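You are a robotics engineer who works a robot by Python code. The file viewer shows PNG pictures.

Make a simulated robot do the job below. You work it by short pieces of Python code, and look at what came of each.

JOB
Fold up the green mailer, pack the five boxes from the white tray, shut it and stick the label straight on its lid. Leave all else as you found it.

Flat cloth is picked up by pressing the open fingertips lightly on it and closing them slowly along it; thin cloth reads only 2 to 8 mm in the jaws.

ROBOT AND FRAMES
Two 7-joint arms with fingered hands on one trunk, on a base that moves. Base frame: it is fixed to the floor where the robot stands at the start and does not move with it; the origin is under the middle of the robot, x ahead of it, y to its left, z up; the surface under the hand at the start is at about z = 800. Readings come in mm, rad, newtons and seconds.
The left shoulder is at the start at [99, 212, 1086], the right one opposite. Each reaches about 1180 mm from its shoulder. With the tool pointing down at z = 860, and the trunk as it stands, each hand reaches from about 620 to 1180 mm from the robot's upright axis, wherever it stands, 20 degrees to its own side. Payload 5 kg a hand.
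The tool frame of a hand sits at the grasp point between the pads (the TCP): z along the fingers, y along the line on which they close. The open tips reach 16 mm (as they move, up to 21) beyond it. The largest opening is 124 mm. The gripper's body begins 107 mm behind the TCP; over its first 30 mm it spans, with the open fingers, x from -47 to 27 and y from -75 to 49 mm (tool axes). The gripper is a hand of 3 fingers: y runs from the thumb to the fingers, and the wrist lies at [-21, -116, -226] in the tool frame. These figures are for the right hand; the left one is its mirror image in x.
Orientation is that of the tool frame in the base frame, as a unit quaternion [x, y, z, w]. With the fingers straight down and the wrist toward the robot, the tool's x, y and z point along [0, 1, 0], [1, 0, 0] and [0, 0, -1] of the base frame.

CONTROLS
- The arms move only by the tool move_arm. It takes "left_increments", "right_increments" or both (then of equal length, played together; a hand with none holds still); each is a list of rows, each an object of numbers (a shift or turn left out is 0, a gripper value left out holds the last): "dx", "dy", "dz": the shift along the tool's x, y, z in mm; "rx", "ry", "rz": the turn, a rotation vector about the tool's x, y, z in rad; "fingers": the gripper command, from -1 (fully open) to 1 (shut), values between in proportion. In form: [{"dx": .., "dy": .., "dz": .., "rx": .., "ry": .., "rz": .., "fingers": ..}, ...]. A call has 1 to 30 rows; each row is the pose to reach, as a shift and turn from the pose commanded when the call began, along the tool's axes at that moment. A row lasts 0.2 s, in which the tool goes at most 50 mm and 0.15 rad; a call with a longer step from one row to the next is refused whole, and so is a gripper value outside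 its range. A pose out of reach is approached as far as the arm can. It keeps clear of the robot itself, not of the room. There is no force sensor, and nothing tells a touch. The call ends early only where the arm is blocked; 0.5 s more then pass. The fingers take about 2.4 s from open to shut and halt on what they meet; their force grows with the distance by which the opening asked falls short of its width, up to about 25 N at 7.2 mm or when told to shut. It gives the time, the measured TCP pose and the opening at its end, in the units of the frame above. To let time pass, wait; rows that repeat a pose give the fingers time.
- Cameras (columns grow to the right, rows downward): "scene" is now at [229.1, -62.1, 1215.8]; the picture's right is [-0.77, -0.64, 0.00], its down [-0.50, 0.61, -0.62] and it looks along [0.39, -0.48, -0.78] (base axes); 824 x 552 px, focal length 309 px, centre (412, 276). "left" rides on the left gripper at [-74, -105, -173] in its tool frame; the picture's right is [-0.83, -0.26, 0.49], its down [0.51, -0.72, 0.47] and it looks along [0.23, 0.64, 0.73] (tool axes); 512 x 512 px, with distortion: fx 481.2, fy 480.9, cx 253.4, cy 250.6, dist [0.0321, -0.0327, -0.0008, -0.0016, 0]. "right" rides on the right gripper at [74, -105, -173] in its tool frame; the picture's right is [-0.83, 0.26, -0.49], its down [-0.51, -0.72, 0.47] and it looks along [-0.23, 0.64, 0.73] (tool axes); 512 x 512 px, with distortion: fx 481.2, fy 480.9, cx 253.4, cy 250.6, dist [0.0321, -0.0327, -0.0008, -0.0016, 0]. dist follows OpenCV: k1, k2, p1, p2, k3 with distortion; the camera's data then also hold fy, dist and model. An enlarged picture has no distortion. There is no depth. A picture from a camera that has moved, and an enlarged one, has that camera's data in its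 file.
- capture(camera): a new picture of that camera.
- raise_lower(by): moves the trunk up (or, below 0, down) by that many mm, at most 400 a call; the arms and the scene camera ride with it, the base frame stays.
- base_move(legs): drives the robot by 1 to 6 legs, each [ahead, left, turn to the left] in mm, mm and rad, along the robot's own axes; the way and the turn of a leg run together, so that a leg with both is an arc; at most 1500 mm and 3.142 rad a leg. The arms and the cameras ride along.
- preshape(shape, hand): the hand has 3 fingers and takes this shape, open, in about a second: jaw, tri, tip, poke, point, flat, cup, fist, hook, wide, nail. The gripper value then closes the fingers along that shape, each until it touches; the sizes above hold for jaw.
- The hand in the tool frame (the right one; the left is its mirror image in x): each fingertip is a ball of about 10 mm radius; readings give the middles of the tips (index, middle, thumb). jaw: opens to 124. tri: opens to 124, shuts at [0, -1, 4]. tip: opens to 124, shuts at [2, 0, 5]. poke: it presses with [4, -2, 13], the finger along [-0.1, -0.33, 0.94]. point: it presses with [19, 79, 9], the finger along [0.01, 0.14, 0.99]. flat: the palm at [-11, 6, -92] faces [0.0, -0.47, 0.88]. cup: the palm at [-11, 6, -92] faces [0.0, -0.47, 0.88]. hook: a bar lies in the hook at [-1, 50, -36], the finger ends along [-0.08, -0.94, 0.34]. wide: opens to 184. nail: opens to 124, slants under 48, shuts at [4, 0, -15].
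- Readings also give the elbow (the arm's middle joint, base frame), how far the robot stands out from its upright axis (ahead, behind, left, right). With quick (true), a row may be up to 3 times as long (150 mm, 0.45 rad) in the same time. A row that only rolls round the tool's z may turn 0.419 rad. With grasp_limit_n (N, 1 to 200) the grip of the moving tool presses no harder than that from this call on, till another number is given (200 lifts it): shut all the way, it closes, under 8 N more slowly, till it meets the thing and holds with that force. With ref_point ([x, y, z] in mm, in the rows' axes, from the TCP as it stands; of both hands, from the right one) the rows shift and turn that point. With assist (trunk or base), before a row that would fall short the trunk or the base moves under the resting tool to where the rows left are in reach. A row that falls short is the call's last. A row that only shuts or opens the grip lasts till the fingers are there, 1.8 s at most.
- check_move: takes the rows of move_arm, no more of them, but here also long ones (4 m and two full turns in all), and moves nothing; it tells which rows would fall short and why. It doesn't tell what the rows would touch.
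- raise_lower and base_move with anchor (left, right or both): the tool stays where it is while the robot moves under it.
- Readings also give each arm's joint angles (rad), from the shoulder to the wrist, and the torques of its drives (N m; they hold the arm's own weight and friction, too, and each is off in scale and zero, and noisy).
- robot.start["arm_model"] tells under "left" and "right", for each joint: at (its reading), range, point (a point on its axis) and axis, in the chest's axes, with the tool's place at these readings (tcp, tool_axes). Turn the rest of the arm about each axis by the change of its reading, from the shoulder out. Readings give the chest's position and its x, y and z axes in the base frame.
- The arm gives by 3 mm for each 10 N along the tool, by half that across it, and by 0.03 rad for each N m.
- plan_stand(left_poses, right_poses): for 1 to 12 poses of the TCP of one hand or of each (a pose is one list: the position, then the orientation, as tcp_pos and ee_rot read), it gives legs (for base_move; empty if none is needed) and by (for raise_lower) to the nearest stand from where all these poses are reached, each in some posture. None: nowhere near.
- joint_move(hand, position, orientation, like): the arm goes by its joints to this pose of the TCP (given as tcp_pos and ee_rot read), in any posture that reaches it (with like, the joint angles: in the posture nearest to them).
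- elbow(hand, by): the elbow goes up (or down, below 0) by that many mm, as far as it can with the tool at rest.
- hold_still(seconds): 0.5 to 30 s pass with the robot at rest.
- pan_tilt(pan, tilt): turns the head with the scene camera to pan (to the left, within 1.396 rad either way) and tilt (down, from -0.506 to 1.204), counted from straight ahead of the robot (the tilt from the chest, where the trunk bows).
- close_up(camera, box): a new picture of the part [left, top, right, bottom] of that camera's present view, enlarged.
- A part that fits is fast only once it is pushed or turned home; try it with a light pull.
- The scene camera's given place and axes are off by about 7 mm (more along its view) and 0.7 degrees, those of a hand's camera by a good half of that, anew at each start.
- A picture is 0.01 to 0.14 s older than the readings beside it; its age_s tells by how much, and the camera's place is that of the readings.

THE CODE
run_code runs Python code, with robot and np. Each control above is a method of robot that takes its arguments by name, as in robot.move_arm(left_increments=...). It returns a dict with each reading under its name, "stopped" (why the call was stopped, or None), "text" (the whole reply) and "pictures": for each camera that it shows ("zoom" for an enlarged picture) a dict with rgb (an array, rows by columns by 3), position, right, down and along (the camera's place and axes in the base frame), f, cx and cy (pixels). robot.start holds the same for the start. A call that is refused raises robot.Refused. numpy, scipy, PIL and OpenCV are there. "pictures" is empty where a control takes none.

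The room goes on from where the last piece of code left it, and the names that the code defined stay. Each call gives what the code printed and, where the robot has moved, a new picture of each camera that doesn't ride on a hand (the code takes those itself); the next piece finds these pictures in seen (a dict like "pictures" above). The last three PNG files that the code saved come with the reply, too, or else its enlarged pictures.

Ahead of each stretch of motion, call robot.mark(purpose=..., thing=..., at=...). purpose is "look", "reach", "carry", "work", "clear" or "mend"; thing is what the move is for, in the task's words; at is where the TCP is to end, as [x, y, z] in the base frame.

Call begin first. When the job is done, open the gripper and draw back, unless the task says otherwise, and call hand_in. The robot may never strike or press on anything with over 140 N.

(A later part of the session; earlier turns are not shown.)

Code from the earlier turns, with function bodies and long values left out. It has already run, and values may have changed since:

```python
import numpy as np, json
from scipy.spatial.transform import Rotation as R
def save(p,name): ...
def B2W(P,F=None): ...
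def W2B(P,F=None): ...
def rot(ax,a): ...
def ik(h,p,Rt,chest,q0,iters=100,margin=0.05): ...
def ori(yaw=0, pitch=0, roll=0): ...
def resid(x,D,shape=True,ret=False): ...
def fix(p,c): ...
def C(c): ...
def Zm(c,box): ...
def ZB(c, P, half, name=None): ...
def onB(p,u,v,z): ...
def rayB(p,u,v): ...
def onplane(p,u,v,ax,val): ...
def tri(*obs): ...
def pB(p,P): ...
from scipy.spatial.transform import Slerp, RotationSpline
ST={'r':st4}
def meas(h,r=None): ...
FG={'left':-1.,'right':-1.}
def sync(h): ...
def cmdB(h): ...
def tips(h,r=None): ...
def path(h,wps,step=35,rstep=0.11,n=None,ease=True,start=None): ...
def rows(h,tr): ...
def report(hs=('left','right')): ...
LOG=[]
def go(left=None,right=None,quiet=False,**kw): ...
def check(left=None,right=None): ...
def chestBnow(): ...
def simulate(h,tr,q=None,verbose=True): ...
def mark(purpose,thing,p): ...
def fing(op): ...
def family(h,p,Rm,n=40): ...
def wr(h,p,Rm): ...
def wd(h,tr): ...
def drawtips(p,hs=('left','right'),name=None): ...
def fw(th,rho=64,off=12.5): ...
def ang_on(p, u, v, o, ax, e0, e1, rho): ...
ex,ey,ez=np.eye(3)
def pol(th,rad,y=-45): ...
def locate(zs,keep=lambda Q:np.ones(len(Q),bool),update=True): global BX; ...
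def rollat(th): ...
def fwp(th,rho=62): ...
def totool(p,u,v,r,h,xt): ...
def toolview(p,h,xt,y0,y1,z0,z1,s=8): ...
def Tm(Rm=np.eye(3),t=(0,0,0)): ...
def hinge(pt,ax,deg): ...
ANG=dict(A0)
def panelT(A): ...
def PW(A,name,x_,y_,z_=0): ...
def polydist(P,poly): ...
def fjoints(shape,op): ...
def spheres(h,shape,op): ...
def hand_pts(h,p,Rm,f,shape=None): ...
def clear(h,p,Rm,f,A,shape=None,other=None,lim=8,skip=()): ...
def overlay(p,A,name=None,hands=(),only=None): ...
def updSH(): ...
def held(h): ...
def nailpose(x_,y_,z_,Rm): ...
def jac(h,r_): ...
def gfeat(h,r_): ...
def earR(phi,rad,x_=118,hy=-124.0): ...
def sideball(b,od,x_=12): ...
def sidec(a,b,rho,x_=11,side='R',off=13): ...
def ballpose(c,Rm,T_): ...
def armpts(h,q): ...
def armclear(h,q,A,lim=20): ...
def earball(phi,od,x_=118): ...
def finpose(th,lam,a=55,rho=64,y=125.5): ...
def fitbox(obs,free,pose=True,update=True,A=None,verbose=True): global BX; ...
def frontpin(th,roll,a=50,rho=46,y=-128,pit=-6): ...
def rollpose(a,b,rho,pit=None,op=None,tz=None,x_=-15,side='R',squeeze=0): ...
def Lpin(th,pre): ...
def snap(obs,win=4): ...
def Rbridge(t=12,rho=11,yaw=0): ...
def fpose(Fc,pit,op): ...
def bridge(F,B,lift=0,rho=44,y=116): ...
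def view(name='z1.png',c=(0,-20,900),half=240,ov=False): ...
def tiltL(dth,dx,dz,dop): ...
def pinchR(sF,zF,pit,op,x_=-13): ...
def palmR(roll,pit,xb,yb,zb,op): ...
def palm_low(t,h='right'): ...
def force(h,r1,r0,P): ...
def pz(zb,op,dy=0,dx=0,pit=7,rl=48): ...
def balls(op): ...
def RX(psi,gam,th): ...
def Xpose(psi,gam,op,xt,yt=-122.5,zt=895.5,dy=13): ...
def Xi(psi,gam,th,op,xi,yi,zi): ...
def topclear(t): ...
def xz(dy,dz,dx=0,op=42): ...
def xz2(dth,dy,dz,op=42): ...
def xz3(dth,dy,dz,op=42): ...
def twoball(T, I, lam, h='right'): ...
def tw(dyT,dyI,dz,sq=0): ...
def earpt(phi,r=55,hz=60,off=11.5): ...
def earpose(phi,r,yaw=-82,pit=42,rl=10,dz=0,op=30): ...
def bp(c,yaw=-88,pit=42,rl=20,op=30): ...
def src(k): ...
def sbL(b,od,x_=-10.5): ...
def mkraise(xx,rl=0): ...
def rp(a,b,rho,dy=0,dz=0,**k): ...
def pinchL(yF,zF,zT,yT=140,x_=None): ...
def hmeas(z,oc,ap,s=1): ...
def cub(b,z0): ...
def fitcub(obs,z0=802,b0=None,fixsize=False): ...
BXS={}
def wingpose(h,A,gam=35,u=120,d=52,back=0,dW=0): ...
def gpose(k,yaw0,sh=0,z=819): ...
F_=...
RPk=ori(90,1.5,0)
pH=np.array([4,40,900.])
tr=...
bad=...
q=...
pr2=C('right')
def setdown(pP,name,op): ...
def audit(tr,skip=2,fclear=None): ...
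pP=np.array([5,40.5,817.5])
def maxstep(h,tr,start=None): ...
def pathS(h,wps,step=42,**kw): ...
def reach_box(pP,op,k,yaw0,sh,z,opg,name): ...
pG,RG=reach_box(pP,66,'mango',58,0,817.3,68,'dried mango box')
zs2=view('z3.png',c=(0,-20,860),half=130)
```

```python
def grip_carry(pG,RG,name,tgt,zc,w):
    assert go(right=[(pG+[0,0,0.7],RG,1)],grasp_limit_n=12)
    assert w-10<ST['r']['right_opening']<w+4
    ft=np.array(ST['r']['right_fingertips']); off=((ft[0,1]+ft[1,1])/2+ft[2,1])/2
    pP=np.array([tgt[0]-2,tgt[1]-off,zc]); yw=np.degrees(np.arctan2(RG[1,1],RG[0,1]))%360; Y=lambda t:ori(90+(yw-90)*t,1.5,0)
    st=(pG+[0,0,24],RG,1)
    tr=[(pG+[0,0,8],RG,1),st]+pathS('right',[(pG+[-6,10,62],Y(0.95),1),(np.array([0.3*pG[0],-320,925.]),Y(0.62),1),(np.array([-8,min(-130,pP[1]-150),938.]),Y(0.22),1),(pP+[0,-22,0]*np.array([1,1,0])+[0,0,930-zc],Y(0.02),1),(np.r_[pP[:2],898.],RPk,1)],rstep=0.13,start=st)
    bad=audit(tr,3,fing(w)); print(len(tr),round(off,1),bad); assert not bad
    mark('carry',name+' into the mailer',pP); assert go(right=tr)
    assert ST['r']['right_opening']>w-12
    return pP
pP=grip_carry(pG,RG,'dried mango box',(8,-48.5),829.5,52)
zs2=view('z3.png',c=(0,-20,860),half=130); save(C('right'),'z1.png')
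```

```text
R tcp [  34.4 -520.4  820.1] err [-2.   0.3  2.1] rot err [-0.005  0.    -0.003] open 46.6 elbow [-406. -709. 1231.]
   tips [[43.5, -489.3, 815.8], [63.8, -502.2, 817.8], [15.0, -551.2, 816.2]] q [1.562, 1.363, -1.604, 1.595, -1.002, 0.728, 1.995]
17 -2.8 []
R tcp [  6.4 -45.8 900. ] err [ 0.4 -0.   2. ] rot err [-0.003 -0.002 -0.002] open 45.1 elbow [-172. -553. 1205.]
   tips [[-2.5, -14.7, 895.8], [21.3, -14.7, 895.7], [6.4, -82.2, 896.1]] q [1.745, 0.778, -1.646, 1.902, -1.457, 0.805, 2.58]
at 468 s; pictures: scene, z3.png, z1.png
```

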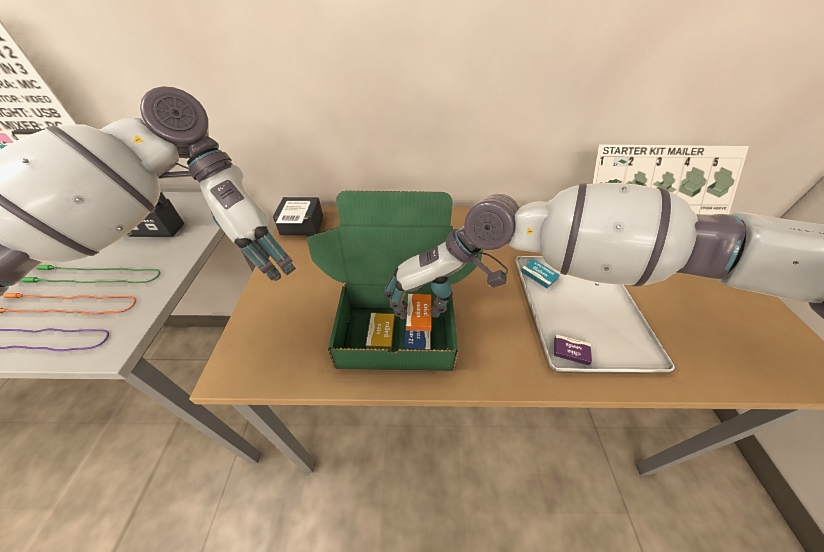

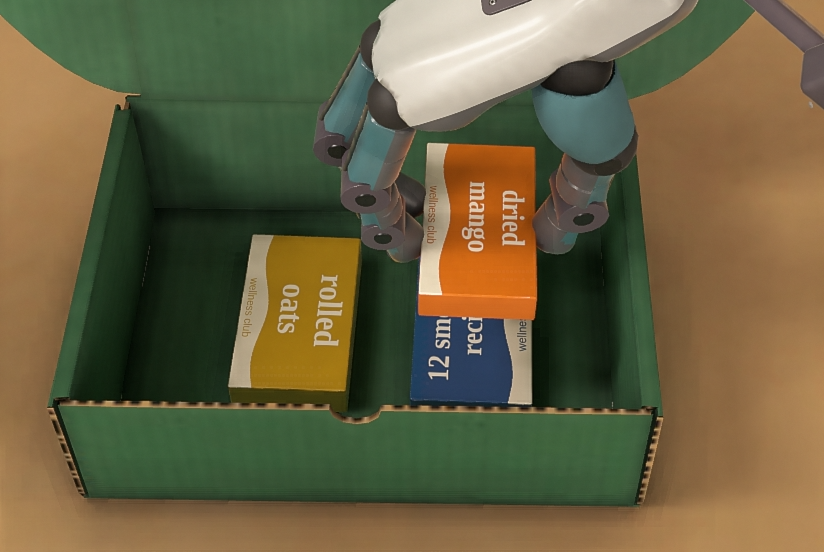

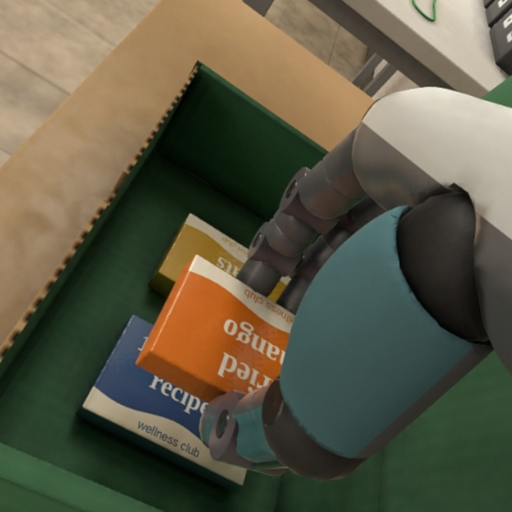

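```python
zc_=ZB('scene',(195,-370,810),60,'z2.png')
pG_,RG_=gpose('coconut',133,16,818); b=pG_+balls(67)@RG_.T; print(b.round(1),pB(zc_,b).round(0))
im=zc_['rgb'].copy()
import cv2
for P in b:
    for zz_ in (805,):
        ring=np.array([[P[0]+10*np.cos(t),P[1]+10*np.sin(t),zz_] for t in np.linspace(0,6.3,30)]); cv2.polylines(im,[pB(zc_,ring).astype(np.int32)],True,(255,0,0),1)
for y_ in (-330,-340,-350):
    cv2.polylines(im,[pB(zc_,np.array([[150,y_,805],[165,y_,805.]])).astype(np.int32)],False,(0,0,255),1)
    cv2.polylines(im,[pB(zc_,np.array([[165,y_,816],[180,y_,816.]])).astype(np.int32)],False,(0,160,0),1)
save(im,'z2.png')
setdown(pP,'dried mango box',64)
```

```text
[[ 161.  -375.7  814.4]
 [ 178.6 -358.8  814.2]
 [ 227.4 -433.9  813.2]] [[495. 396.]
 [395. 335.]
 [675. 184.]]
R tcp [  6.2 -46.1 834.3] err [ 0.2 -0.3  4.8] rot err [-0.003 -0.004 -0.004] open 45.5 elbow [-177. -540. 1174.]
   tips [[-2.7, -14.9, 830.1], [21.1, -15.0, 830.1], [6.2, -82.5, 830.4]] q [1.672, 0.75, -1.684, 1.838, -1.497, 0.737, 2.529]
(array([-0.8,  1.5, -9.1]), array([-1.7, -0.4,  0.9, -0.5,  0.1,  0.1, -0. ]))
at 471 s; pictures: scene, z2.png
```

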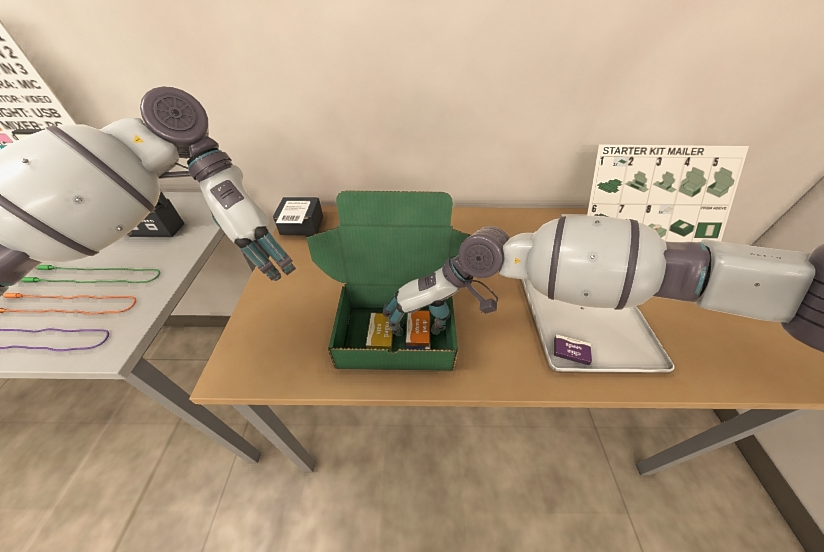

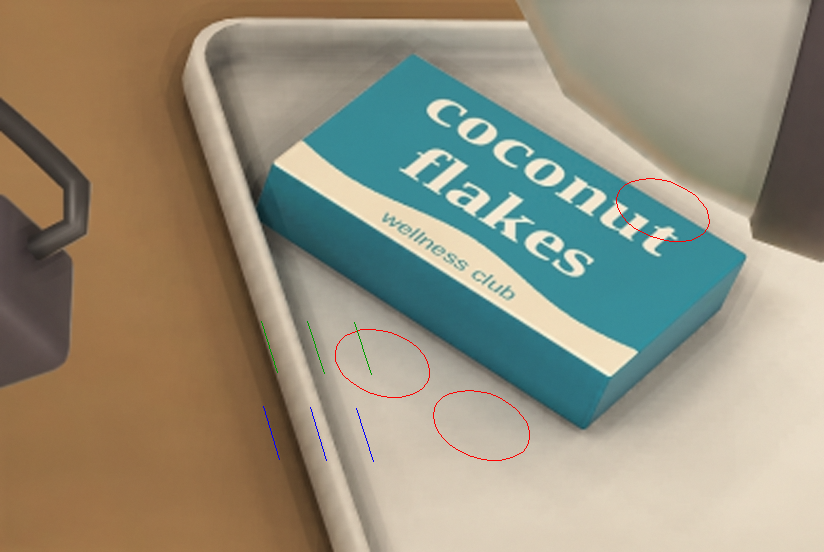

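```python
pG,RG=reach_box(pP,64,'coconut',133,11,817.8,70,'coconut flakes box')
save(C('right'),'z1.png'); ZB('scene',pG,70,'z2.png'); zs2=view('z3.png',c=(0,-20,860),half=130)
```

```text
18 []
R tcp [ 200.7 -398.4  822.2] err [-0.1  0.   4.4] rot err [-0.001 -0.005 -0.002] open 67.9 elbow [-126. -467. 1165.]
   tips [[164.4, -372.1, 817.8], [181.9, -354.8, 818.6], [231.4, -431.4, 818.3]] q [1.679, 0.567, -1.548, 0.621, -1.093, 1.731, 0.859]
at 475 s; pictures: scene, z1.png, z2.png, z3.png
```

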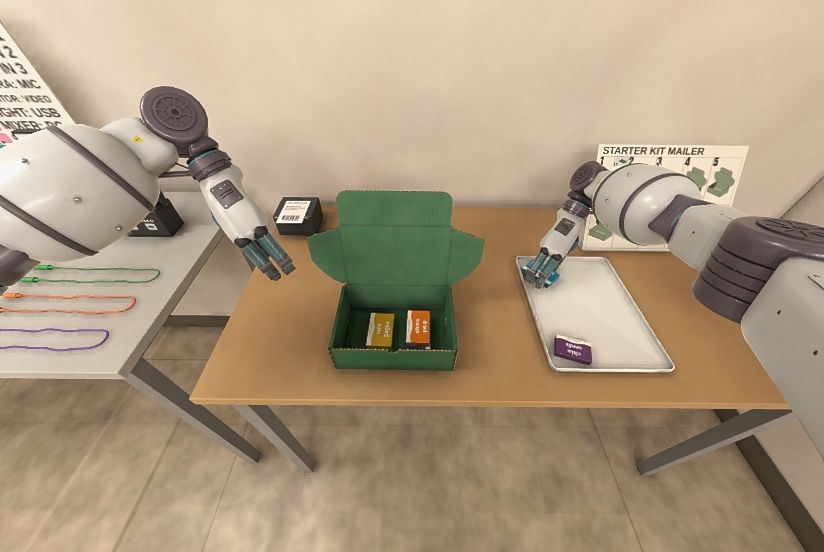

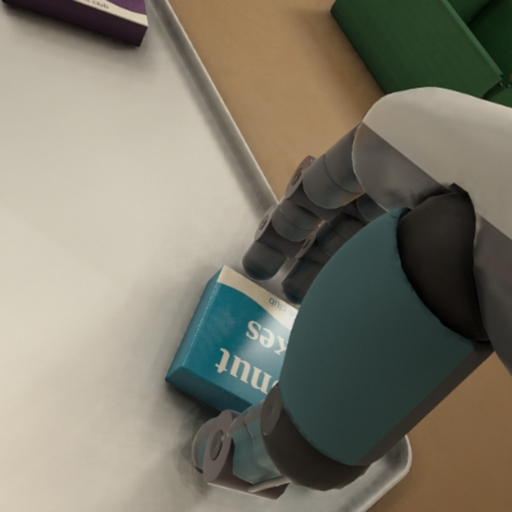

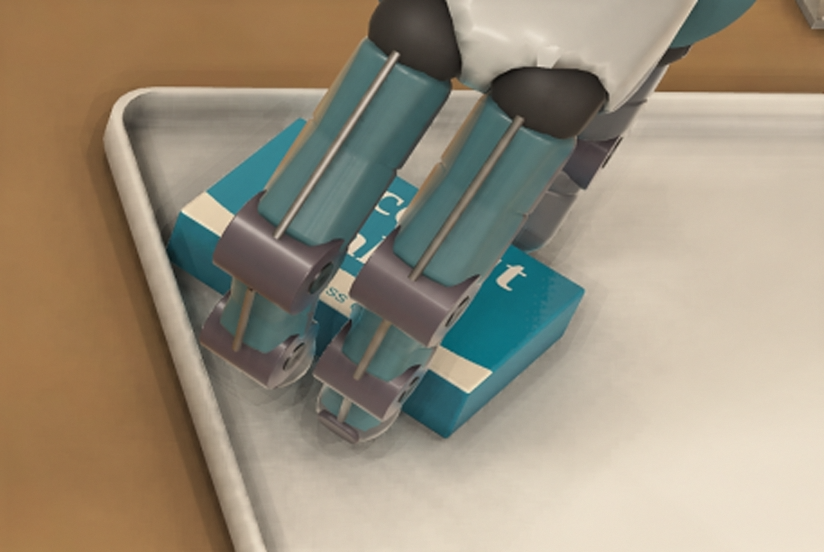

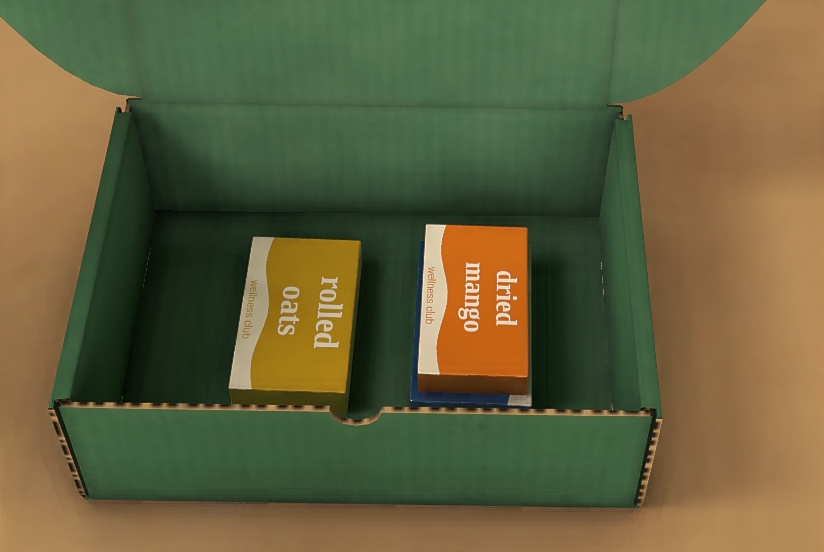

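```python
co=np.mean([onB(zs2,u,v,822) for u,v in [(253,236),(361,240),(347,392),(229,387)]],0); cm=np.mean([onB(zs2,u,v,833) for u,v in [(425,224),(527,227),(527,377),(418,374)]],0); print(co.round(1),cm.round(1))
pG=pG+[0,0,-2.7]
pP=grip_carry(pG,RG,'coconut flakes box',(co[0]-11,co[1]),837.5,55)
zs2=view('z3.png',c=(0,-20,860),half=130); save(C('right'),'z1.png')
```

```text
[  7.2  38.8 822. ] [  9.9 -48.5 833. ]
R tcp [ 201.1 -399.6  820.4] err [ 0.3 -1.2  4.6] rot err [-0.004 -0.008 -0.002] open 59.3 elbow [-126. -467. 1165.]
   tips [[168.9, -378.2, 815.7], [187.6, -361.5, 815.9], [230.1, -430.0, 815.4]] q [1.679, 0.569, -1.55, 0.623, -1.098, 1.724, 0.859]
Traceback (most recent call last):
  File "code223", line 3, in <module>
    pP=grip_carry(pG,RG,'coconut flakes box',(co[0]-11,co[1]),837.5,55)
  File "code220", line 3, in grip_carry
    assert w-10<ST['r']['right_opening']<w+4
           ^^^^^^^^^^^^^^^^^^^^^^^^^^^^^^^^^
AssertionError
at 476 s; pictures: scene
```

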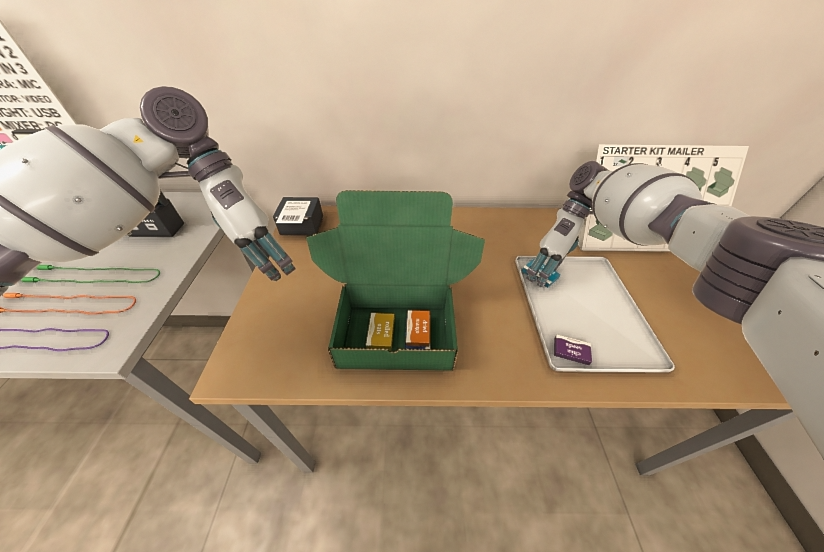

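```python
save(C('right'),'z1.png'); ZB('scene',pG,70,'z2.png');
```

```text
at 476 s; pictures: z1.png, z2.png
```

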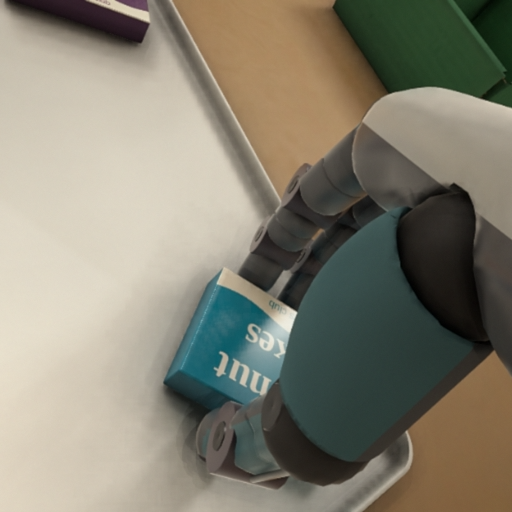

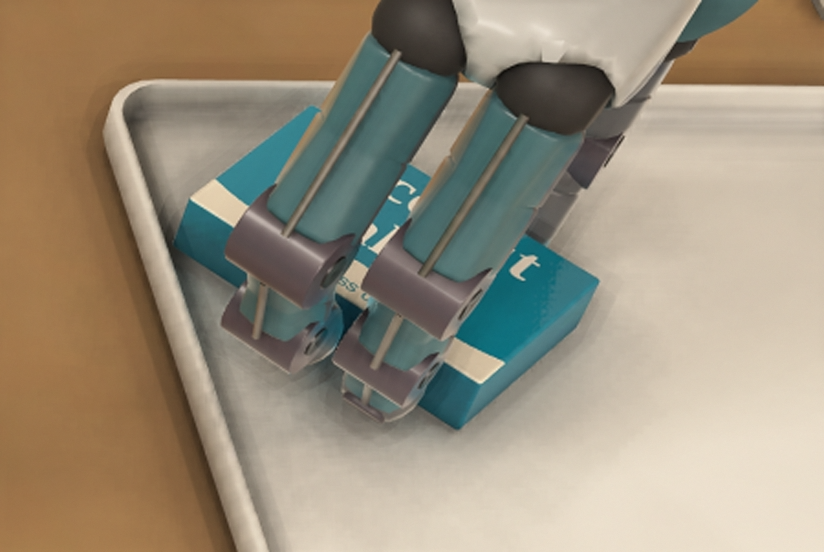

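```python
def carry(pG,RG,name,tgt,zc,w,off=-2.5):
    pP=np.array([tgt[0]-2,tgt[1]-off,zc]); yw=np.degrees(np.arctan2(RG[1,1],RG[0,1]))%360; Y=lambda t:ori(90+(yw-90)*t,1.5,0)
    st=(pG+[0,0,24],RG,1)
    tr=[(pG+[0,0,8],RG,1),st]+pathS('right',[(pG+[-6,2,62],Y(0.95),1),(np.array([0.2*pG[0],-320,925.]),Y(0.62),1),(np.array([-12,min(-130,pP[1]-150),938.]),Y(0.22),1),(pP+[0,-22,930-zc],Y(0.02),1),(np.r_[pP[:2],900.],RPk,1)],rstep=0.13,start=st)
    bad=audit(tr,3,fing(w)); print(len(tr),bad); assert not bad
    mark('carry',name+' into the mailer',pP); assert go(right=tr)
    assert ST['r']['right_opening']>w-12
    return pP
pP=carry(pG,RG,'coconut flakes box',(co[0]-11,co[1]),837.5,55)
zs2=view('z3.png',c=(0,-20,860),half=130); save(C('right'),'z1.png')
```

```text
19 []
R tcp [ -5.4  41.8 901.6] err [0.3 0.5 1.6] rot err [-0.006  0.002 -0.004] open 46.8 elbow [-129. -492. 1199.]
   tips [[-13.5, 71.5, 897.1], [10.4, 72.3, 897.9], [-5.8, 2.7, 897.9]] q [1.775, 0.62, -1.676, 1.883, -1.564, 0.777, 2.775]
at 480 s; pictures: scene, z3.png, z1.png
```

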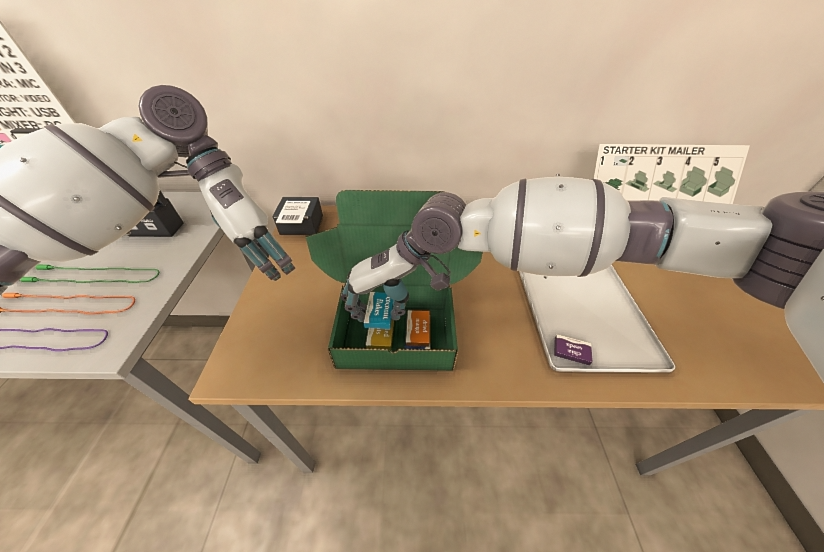

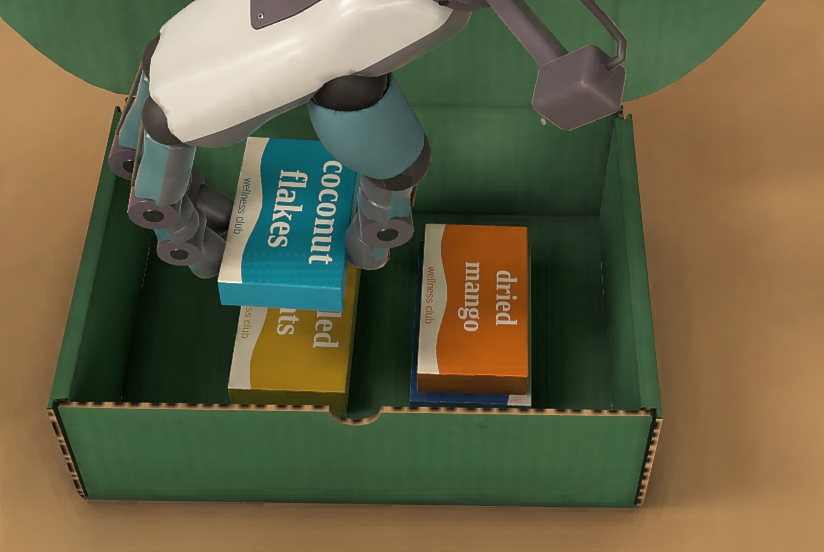

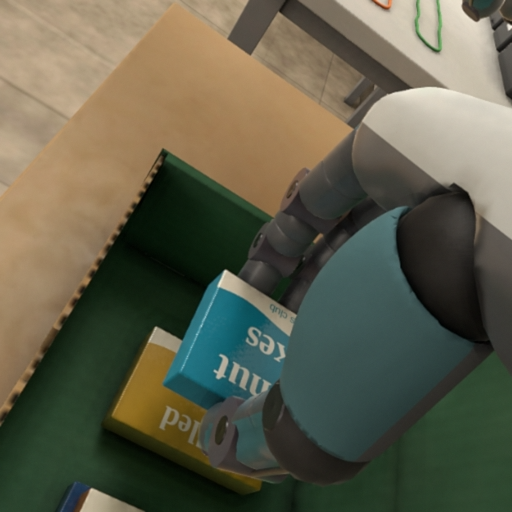

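```python
zc_=ZB('scene',(-35,-390,810),60)
im=zc_['rgb'].copy()
for y_ in (-330,-340,-350):
    cv2.polylines(im,[pB(zc_,np.array([[-10,y_,816],[5,y_,816.]])).astype(np.int32)],False,(0,160,0),1)
for x_ in (-70,-80,-90):
    cv2.polylines(im,[pB(zc_,np.array([[x_,-385,816],[x_,-400,816.]])).astype(np.int32)],False,(0,160,0),1)
P=cub(BXS['chia'],805.5); cv2.polylines(im,[pB(zc_,P[:4]).astype(np.int32)],True,(255,0,0),1); print(P[:4].round(1))
save(im,'z2.png')
setdown(pP,'coconut flakes box',64)
```

```text
[[ -14.4 -441.7  820.6]
 [ -64.1 -427.9  820.6]
 [ -44.3 -356.7  820.6]
 [   5.4 -370.5  820.6]]
R tcp [ -5.5  42.  840.6] err [0.3 0.7 3.1] rot err [-0.005 -0.006 -0.004] open 46.3 elbow [-134. -483. 1171.]
   tips [[-13.6, 71.7, 836.1], [9.7, 72.5, 835.7], [-3.5, 3.6, 837.1]] q [1.705, 0.599, -1.716, 1.829, -1.621, 0.712, 2.742]
(array([-0.6,  0.4, -1.9]), array([-0.3, -0.4,  0.2, -0.5,  0.1,  0. , -0.1]))
at 482 s; pictures: scene, z2.png
```

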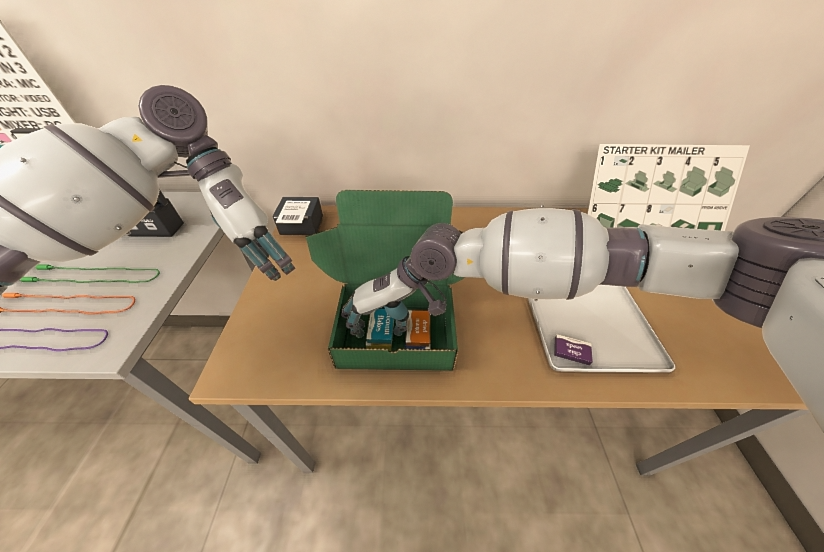

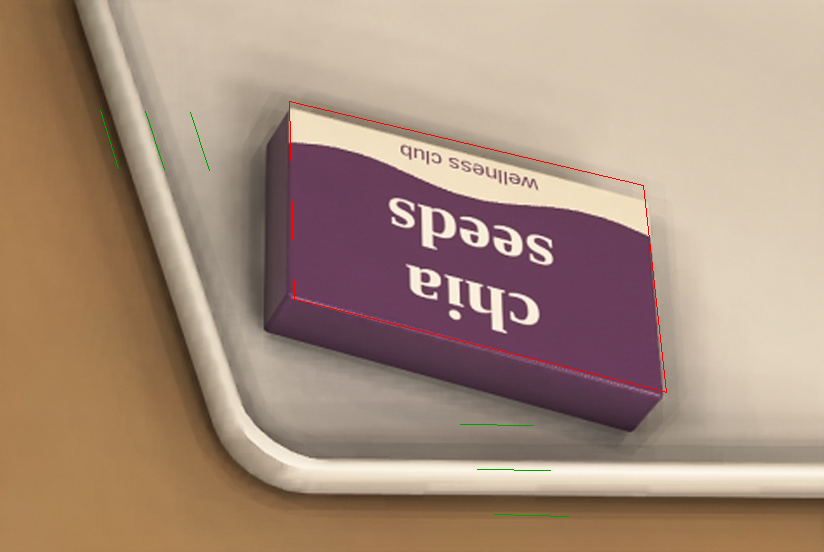

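```python
b,e=fitcub([(zc_,[(290,107),(645,200),(663,396),(291,294)],[(264,329),(632,431),(266,145)])],z0=804.5,b0=BXS['chia']); print(b.round(1),np.degrees(b[2])%180,e)
b[0]+=1; BXS['chia']=b
pG,RG=reach_box(pP,64,'chia',163,-14,817.8,61,'chia seeds box')
save(C('right'),'z1.png'); ZB('scene',pG,70,'z2.png'); zs2=view('z3.png',c=(0,-20,860),half=130)
```

```text
[ -30.  -399.    -1.9   74.1   49.1   15.3] 72.99195133549279 0.18779220747208866
20 []
R tcp [ -24.8 -386.3  819.4] err [0.5 0.8 1.6] rot err [-0.004 -0.007 -0.001] open 61.1 elbow [-255. -626. 1192.]
   tips [[-64.7, -382.9, 814.8], [-60.5, -359.7, 815.4], [14.6, -398.5, 814.5]] q [1.658, 0.998, -1.641, 1.595, -1.229, 1.658, 0.887]
at 487 s; pictures: scene, z1.png, z2.png, z3.png
```

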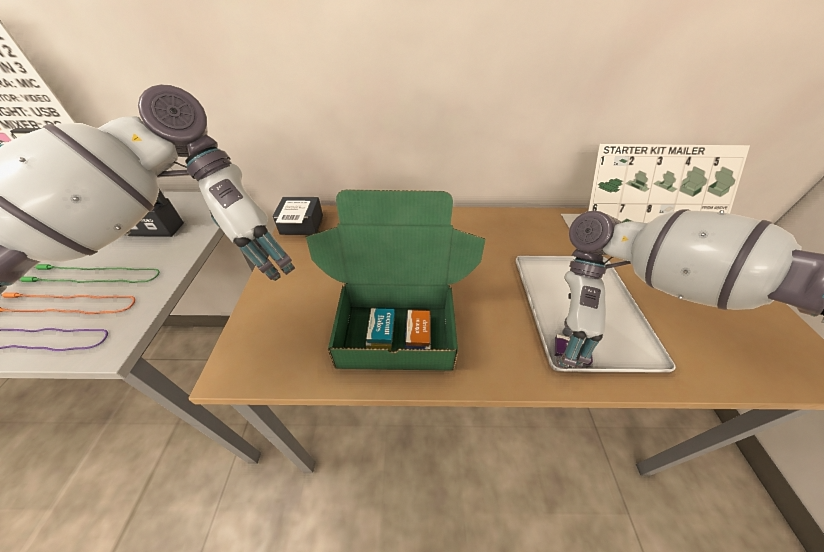

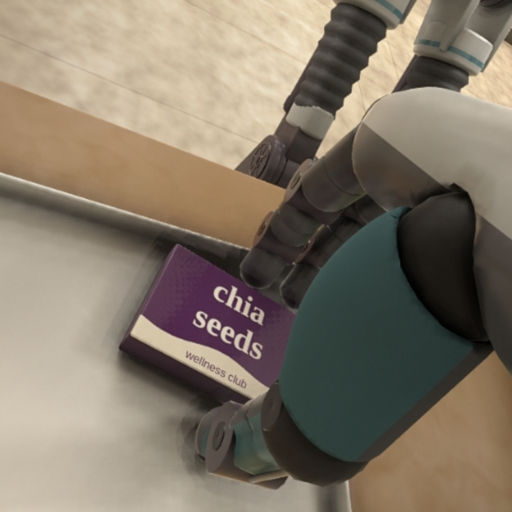

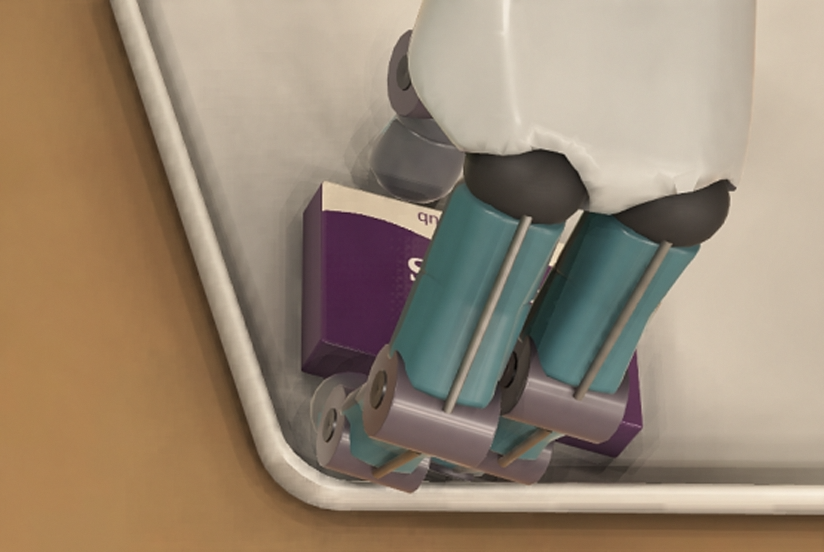

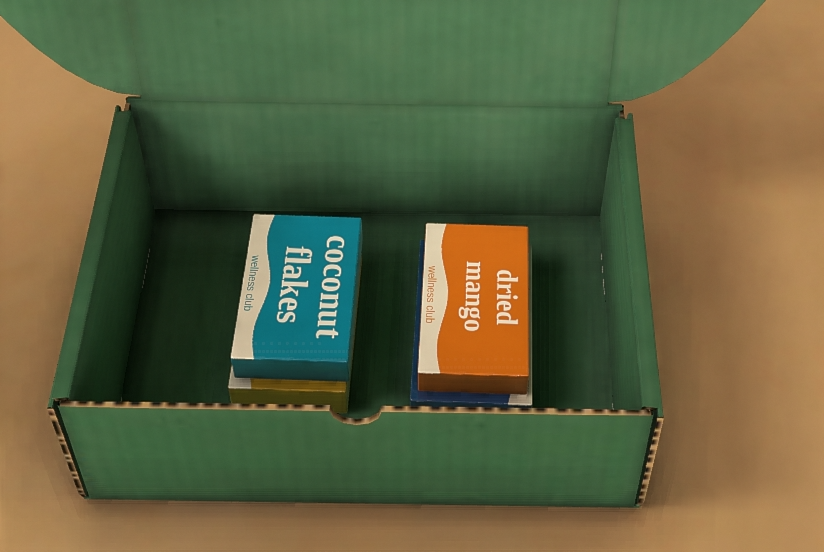

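```python
go(right=[(pG,RG,1)],grasp_limit_n=12)
assert 38<ST['r']['right_opening']<52
ft=np.array(ST['r']['right_fingertips']); off=((ft[0,1]+ft[1,1])/2+ft[2,1])/2; print(off)
pP=carry(pG,RG,'chia seeds box',(cm[0]+13,cm[1]),849,49,off)
zs2=view('z3.png',c=(0,-20,860),half=130); save(C('right'),'z1.png')
```

```text
R tcp [ -24.5 -386.7  819.4] err [0.8 0.3 1.6] rot err [-0.005 -0.011  0.   ] open 50.4 elbow [-255. -626. 1192.]
   tips [[-58.2, -384.0, 815.2], [-52.1, -363.3, 814.9], [11.9, -397.7, 815.3]] q [1.66, 0.998, -1.641, 1.599, -1.23, 1.656, 0.888]
-2.5500000000000007
16 []
R tcp [ 20.6 -45.1 901.1] err [-0.3  0.8  1.1] rot err [ 0.    -0.001 -0.002] open 43.1 elbow [-171. -549. 1204.]
   tips [[11.2, -15.9, 897.1], [36.9, -15.9, 897.0], [20.9, -80.9, 896.6]] q [1.758, 0.763, -1.648, 1.862, -1.424, 0.81, 2.548]
at 491 s; pictures: scene, z3.png, z1.png
```

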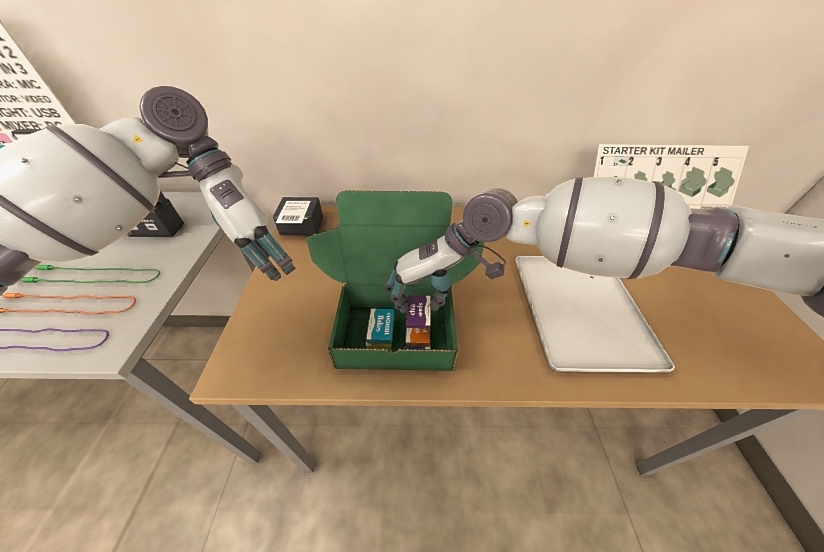

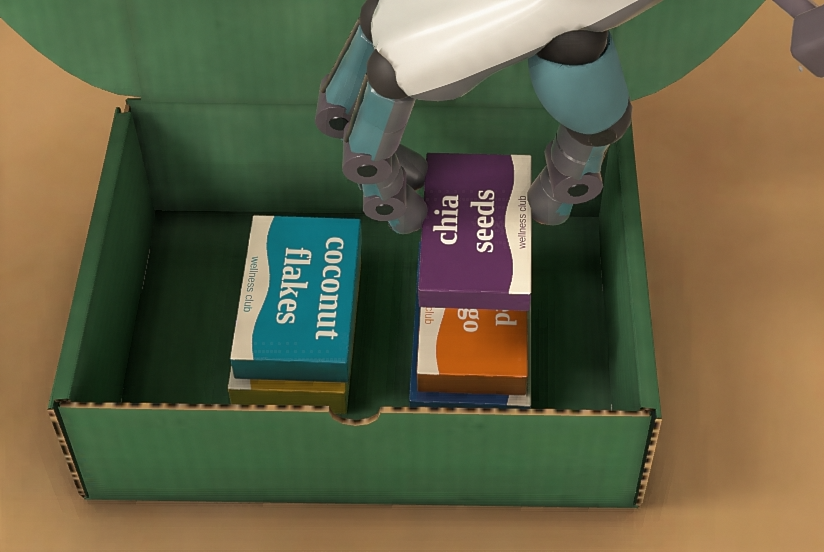

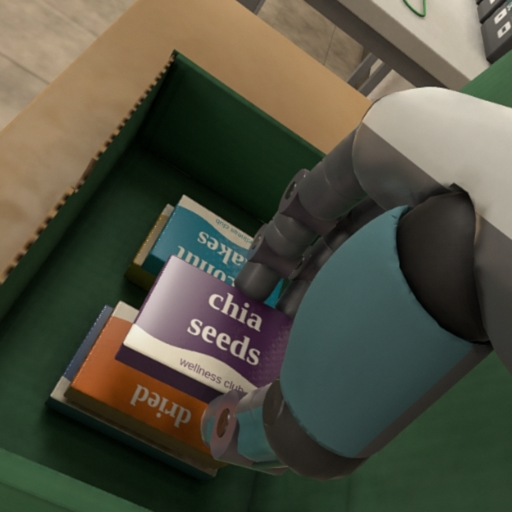

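```python
setdown(pP+[0,-0.5,0.5],'chia seeds box',62); pP=pP+[0,-0.5,0.5]
zs=view('z1.png',c=(0,0,900),half=220); print(LOG[-1]['text'][:200])
for P in [(-85.3,128.5,882),(-85.3,-128.5,882)]: print(pB(zs,np.array([P])))
```

```text
R tcp [ 20.5 -45.9 852.7] err [-0.3  0.6  3.2] rot err [ 0.001 -0.003 -0.002] open 43.0 elbow [-169. -542. 1186.]
   tips [[11.2, -16.6, 848.7], [36.9, -16.7, 848.6], [20.9, -81.7, 848.2]] q [1.709, 0.745, -1.682, 1.819, -1.445, 0.754, 2.501]
(array([-0.4,  0.5, -5.2]), array([-0.4, -0.8,  0.4, -0.3, -0. ,  0.1,  0.1]))
time_s: 493.7
left_tcp_pos: [556.7, -98.5, 1019.3]
left_ee_rot: [0.838, -0.539, 0.072, 0.048]
left_opening: 43.3
left_shape: jaw
left_fingertips: [[-9.3, 32.1, 5.0], [16.1, 32.2, 5.1], [0.0, -33.2, 3.
[[235.14977911 381.14300152]]
[[581.44021731 389.1312662 ]]
at 494 s; pictures: scene, z1.png
```

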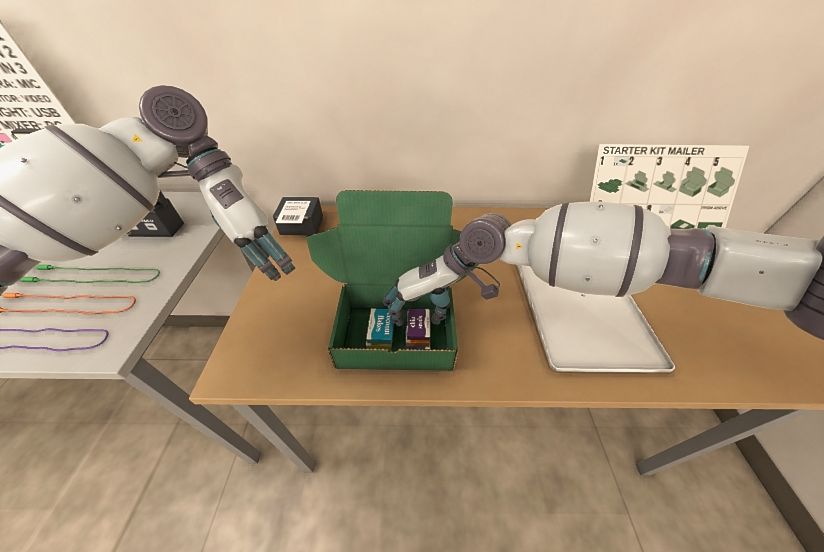

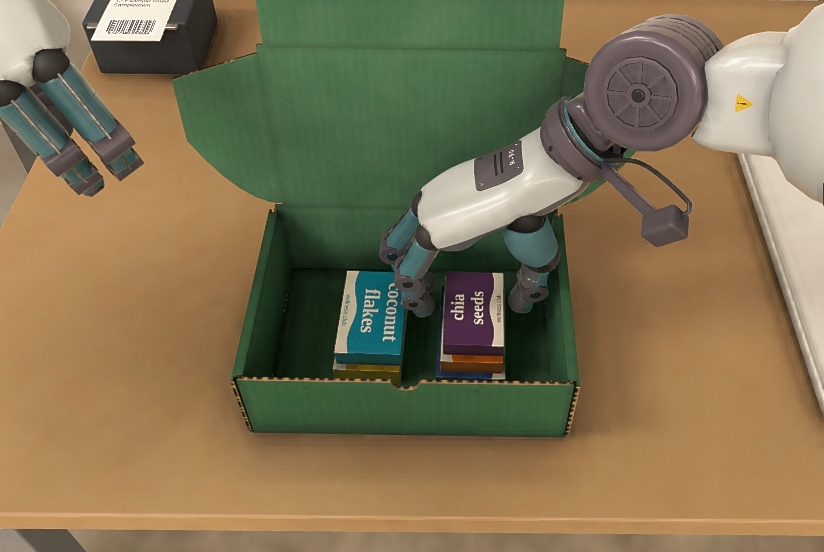

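```python
pPW=B2W(pP); BX=F_; ANG.update(lid=-0.9,WL=0,WR=0,T=0); pP=W2B(pPW); updSH()
OFFH={'left':np.array([0,2.,0]),'right':np.zeros(3)}
SG={'left':1,'right':-1}
def AW(W,al=None,T=0):
    if al is None: B_,l=85.1,-0.9
    else:
        B_=85.1+4.9*np.clip((al+5.8)/12,0,1); l=al+90-B_
    return dict(ANG,B=B_,lid=l,WL=W,WR=W,T=T)
def pinchW(h,W,gam=35,u=116,d=52,back=0,dW=0,f=1):
    p,Rm=wingpose(h,AW(W),gam,u,d,back,dW); return (p+OFFH[h],Rm,f)
def Rsq(h,yaw=172,lean=45):
    s=SG[h]; return rot(ex,-s*np.radians(lean))@ori(-s*yaw,0,0)
def thumbpose(h,c,Rm,op): return (np.array(c)+OFFH[h]-Rm@balls(op)[2],Rm,fing(op))
def thumbW(h,A,u,d,Rm,op,gap=10.7):
    s=SG[h]; T=panelT(A)['WL' if s>0 else 'WR']; return thumbpose(h,(T@np.array([166+u,s*(117.8+d),-gap,1]))[:3],Rm,op)
print(Rsq('right').round(2),Rsq('left').round(2),pinchW('right',0,45)[1].round(2),sep='\n')
def simtr(h,tr,q=None,every=3,As=None,other=None):
    q=np.array(q if q is not None else ST['r'][h+'_joint angles']); ch=chestBnow()
    for i,t in enumerate(tr):
        q,e=ik(h,t[0],t[1],ch,q,60,0.02); A=As[i] if As else ANG
        c=clear(h,t[0]-OFFH[h],t[1],t[2],A,lim=4,skip=[(n,k) for n in('i2','m2','t2') for k in('WL','WR')]); c.update(armclear(h,q,A,15))
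        if i%every==0 or i==len(tr)-1 or c or e>0.003: print(h[0],i,q.round(2),round(e,3),c)
    return q
def planfold(h):
    s=SG[h]; tr=[];As=[]
    for W in np.linspace(0,65,11)[1:]: tr.append(pinchW(h,W,dW=8)); As.append(AW(W))
    R1=tr[-1][1]; sl=Slerp([0,1],R.from_matrix([R1,Rsq(h)]))
    for t in np.linspace(0,1,12)[1:]:
        A=AW(65+31*t,-5.8+10*t); tr.append(thumbW(h,A,116-4*t,52-10*t,sl(t).as_matrix(),3+55*t)); As.append(A)
    for al in np.linspace(4.2,50,9)[1:]:
        A=AW(96,al); tr.append(thumbW(h,A,112,42,Rsq(h),58)); As.append(A)
    return tr,As
PRE={}
fR=FG['right']; pR0,RR0=cmdB('right')
preR=pinchW('right',0,back=48,dW=5,f=fing(44)); preL=pinchW('left',0,back=48,dW=5,f=fing(44))
trR=[(pR0+[0,0,14],RR0,fR)]+pathS('right',[(pR0+[-3,0,60],RR0,fR),(np.array([0,-110,975.]),ori(105,0,-3),fR),(np.array([35,-215,1045.]),Rsq('right',145,22),fing(50)),preR],rstep=0.13,start=(pR0+[0,0,14],RR0,fR))
trL=pathS('left',[(np.array([60,232,1052.]),Rsq('left',155,25),fing(44)),preL],step=20,rstep=0.08)
for h,tr in (('right',trR),('left',trL)):
    q=simtr(h,tr+[pinchW(h,0,back=b_,dW=5,f=fing(44)) for b_ in (24,0)],every=6)
    t2,As=planfold(h); simtr(h,t2,q,4,As); print(maxstep(h,t2,pinchW(h,0,dW=5)))
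```

```text
[[-0.14 -0.99  0.  ]
 [-0.7   0.1   0.71]
 [-0.7   0.1  -0.71]]
[[ 0.14 -0.99  0.  ]
 [-0.7  -0.1  -0.71]
 [ 0.7   0.1  -0.71]]
[[-0.07 -0.99 -0.07]
 [-0.71  0.    0.71]
 [-0.7   0.1  -0.7 ]]
r 0 [ 1.72  0.75 -1.68  1.83 -1.44  0.77  2.51] 0.001 {}
r 6 [ 1.81  0.94 -1.48  1.85 -1.    1.19  1.79] 0.0 {}
r 12 [ 1.76  0.83 -1.36  1.48 -0.79  1.71  0.94] 0.0 {}
r 17 [ 1.72  0.68 -1.35  1.29 -0.86  1.8   0.62] 0.0 {}
r 0 [ 1.7   0.75 -1.34  1.4  -0.85  1.65  0.76] 0.0 {}
r 4 [ 1.68  0.93 -1.34  1.7  -0.92  1.22  1.16] 0.0 {}
r 8 [ 1.73  1.03 -1.44  1.97 -1.24  0.83  1.75] 0.0 {}
r 12 [ 1.68  1.01 -1.4   1.94 -1.07  0.89  1.47] 0.0 {}
r 16 [ 1.61  0.94 -1.33  1.81 -0.85  1.19  1.  ] 0.0 {}
r 20 [ 1.6   0.84 -1.31  1.68 -0.78  1.52  0.65] 0.0 {}
r 24 [ 1.55  0.89 -1.33  1.78 -0.8   1.46  0.65] 0.001 {}
r 28 [ 1.49  0.91 -1.35  1.82 -0.84  1.41  0.61] 0.0 {}
(np.float64(13.011885165020738), 0.16580627893946134)
l 0 [ 1.42  0.93 -0.87  1.69 -1.16  1.77  1.45] 0.0 {}
l 6 [ 1.51  0.81 -0.91  1.4  -0.99  1.99  1.02] 0.0 {}
l 12 [ 1.68  0.72 -1.22  1.24 -0.92  1.96  0.58] 0.0 {}
l 13 [ 1.65  0.71 -1.23  1.24 -0.93  1.93  0.58] 0.0 {}
l 0 [ 1.63  0.78 -1.21  1.34 -0.91  1.79  0.71] 0.0 {}
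l 4 [ 1.57  0.96 -1.18  1.65 -0.95  1.37  1.1 ] 0.0 {}
l 8 [ 1.57  1.09 -1.24  1.92 -1.19  0.96  1.61] 0.0 {}
l 12 [ 1.53  1.07 -1.21  1.9  -1.05  1.04  1.36] 0.0 {}
l 16 [ 1.5   0.99 -1.17  1.77 -0.87  1.34  0.95] 0.0 {}
l 20 [ 1.5   0.89 -1.17  1.64 -0.81  1.67  0.62] 0.0 {}
l 24 [ 1.44  0.95 -1.18  1.74 -0.83  1.6   0.61] 0.001 {}
l 28 [ 1.38  0.97 -1.2   1.78 -0.87  1.55  0.56] 0.0 {}
(np.float64(13.011885165020743), 0.16580627893946137)
at 494 s; pictures: none, as the robot has not moved
```

```python
mark('reach','wings of the mailer lid',pinchW('right',0)[0])
n=len(trR); trL=[ (*cmdB('left'),FG['left'])]*(n-len(trL))+trL if n>len(trL) else trL
go(left=trL,right=trR)
for h,nm in (('left','z1.png'),('right','z2.png')):
    p=C(h); overlay(p,ANG,nm,only=['WL','WR','lid','T'])
zs=view('z3.png',c=(40,0,960),half=220,ov=True)
```

```text
L tcp [ 106.   202.7 1040.2] err [ 1.1  0.6 -0.9] rot err [-0.003  0.008  0.001] open 43.3 elbow [-181.  481. 1215.]
   tips [[72.8, 204.6, 1034.3], [76.1, 183.8, 1048.6], [138.8, 203.5, 1033.6]] q [1.759, 0.747, -1.332, 1.218, -0.846, 1.951, 0.552]
R tcp [ 103.8 -200.2 1042. ] err [-1.2 -0.1  0.9] rot err [-0.002 -0.007  0.003] open 44.3 elbow [-165. -530. 1212.]
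   tips [[71.8, -201.3, 1036.2], [74.0, -181.1, 1049.3], [136.7, -200.5, 1035.5]] q [1.749, 0.714, -1.314, 1.304, -0.843, 1.857, 0.649]
at 498 s; pictures: scene, z1.png, z2.png, z3.png
```

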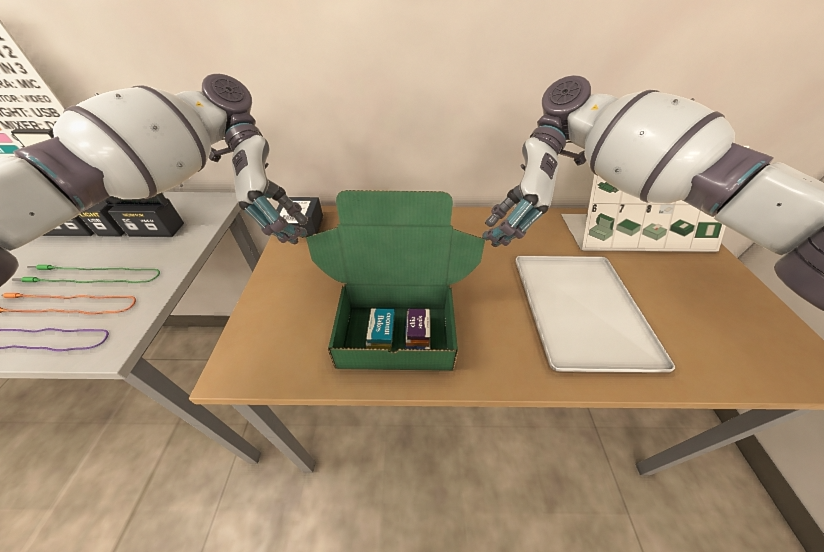

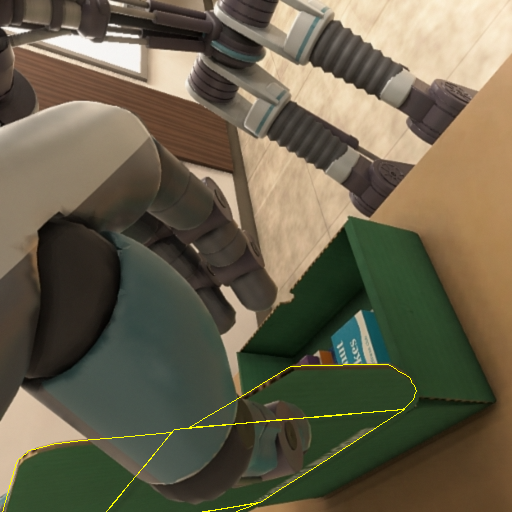

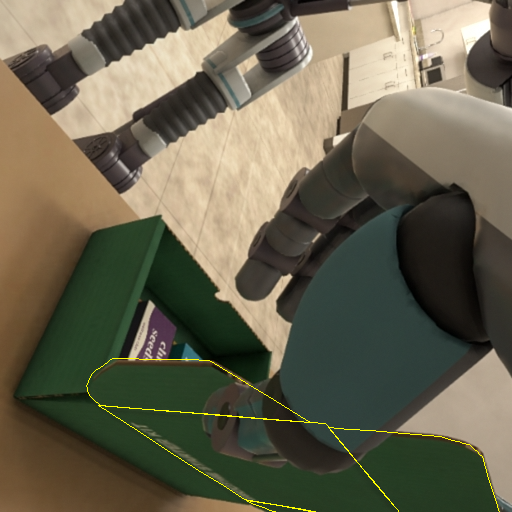

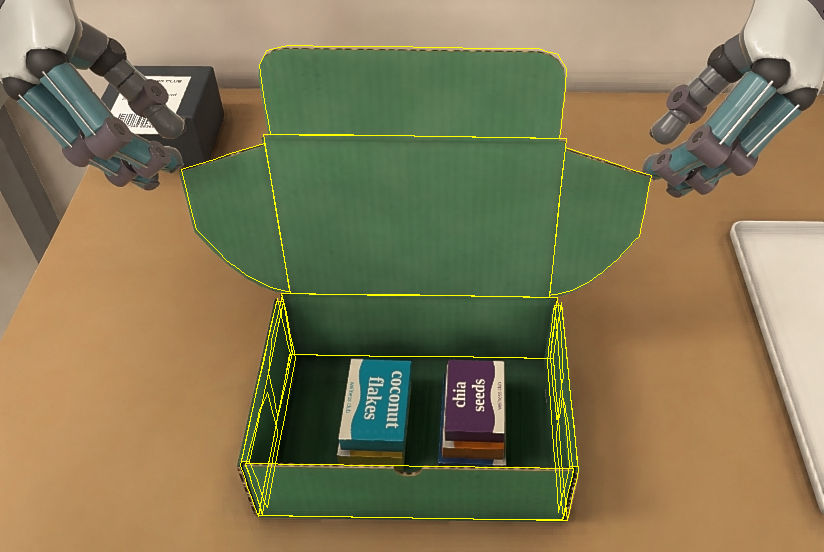

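```python
trs={h:[pinchW(h,0,back=b_,dW=dw,f=fing(o)) for b_,dw,o in ((38,4,40),(22,3,32),(8,2,24),(2,1,18),(0,1,14))] for h in SG}
go(left=trs['left'],right=trs['right'],quiet=True); rW0=ST['r']
go(left=[pinchW('left',0,dW=1)],right=[pinchW('right',0,dW=1)],grasp_limit_n=200)
zs=view('z3.png',c=(40,0,960),half=220,ov=True)
for h,nm in (('left','z1.png'),('right','z2.png')): overlay(C(h),ANG,nm,only=['WL','WR','lid','T'])
```

```text
L tcp [ 104.9  174.8 1000.8] err [ 1.4  0.2 -0.9] rot err [-0.001  0.01  -0.001] open 0.0 elbow [-171.  459. 1202.]
   tips [[97.6, 180.5, 992.0], [99.0, 159.5, 1007.4], [115.0, 174.1, 996.4]] q [1.737, 0.695, -1.377, 1.197, -0.871, 1.937, 0.476]
R tcp [ 103.5 -170.9 1003.7] err [-0.   1.8  2. ] rot err [ 0.001 -0.003 -0.006] open 0.0 elbow [-146. -506. 1190.]
   tips [[96.7, -171.9, 998.9], [96.4, -154.7, 1010.5], [113.9, -167.6, 1001.1]] q [1.71, 0.654, -1.332, 1.267, -0.88, 1.855, 0.585]
at 501 s; pictures: scene, z3.png, z1.png, z2.png
```

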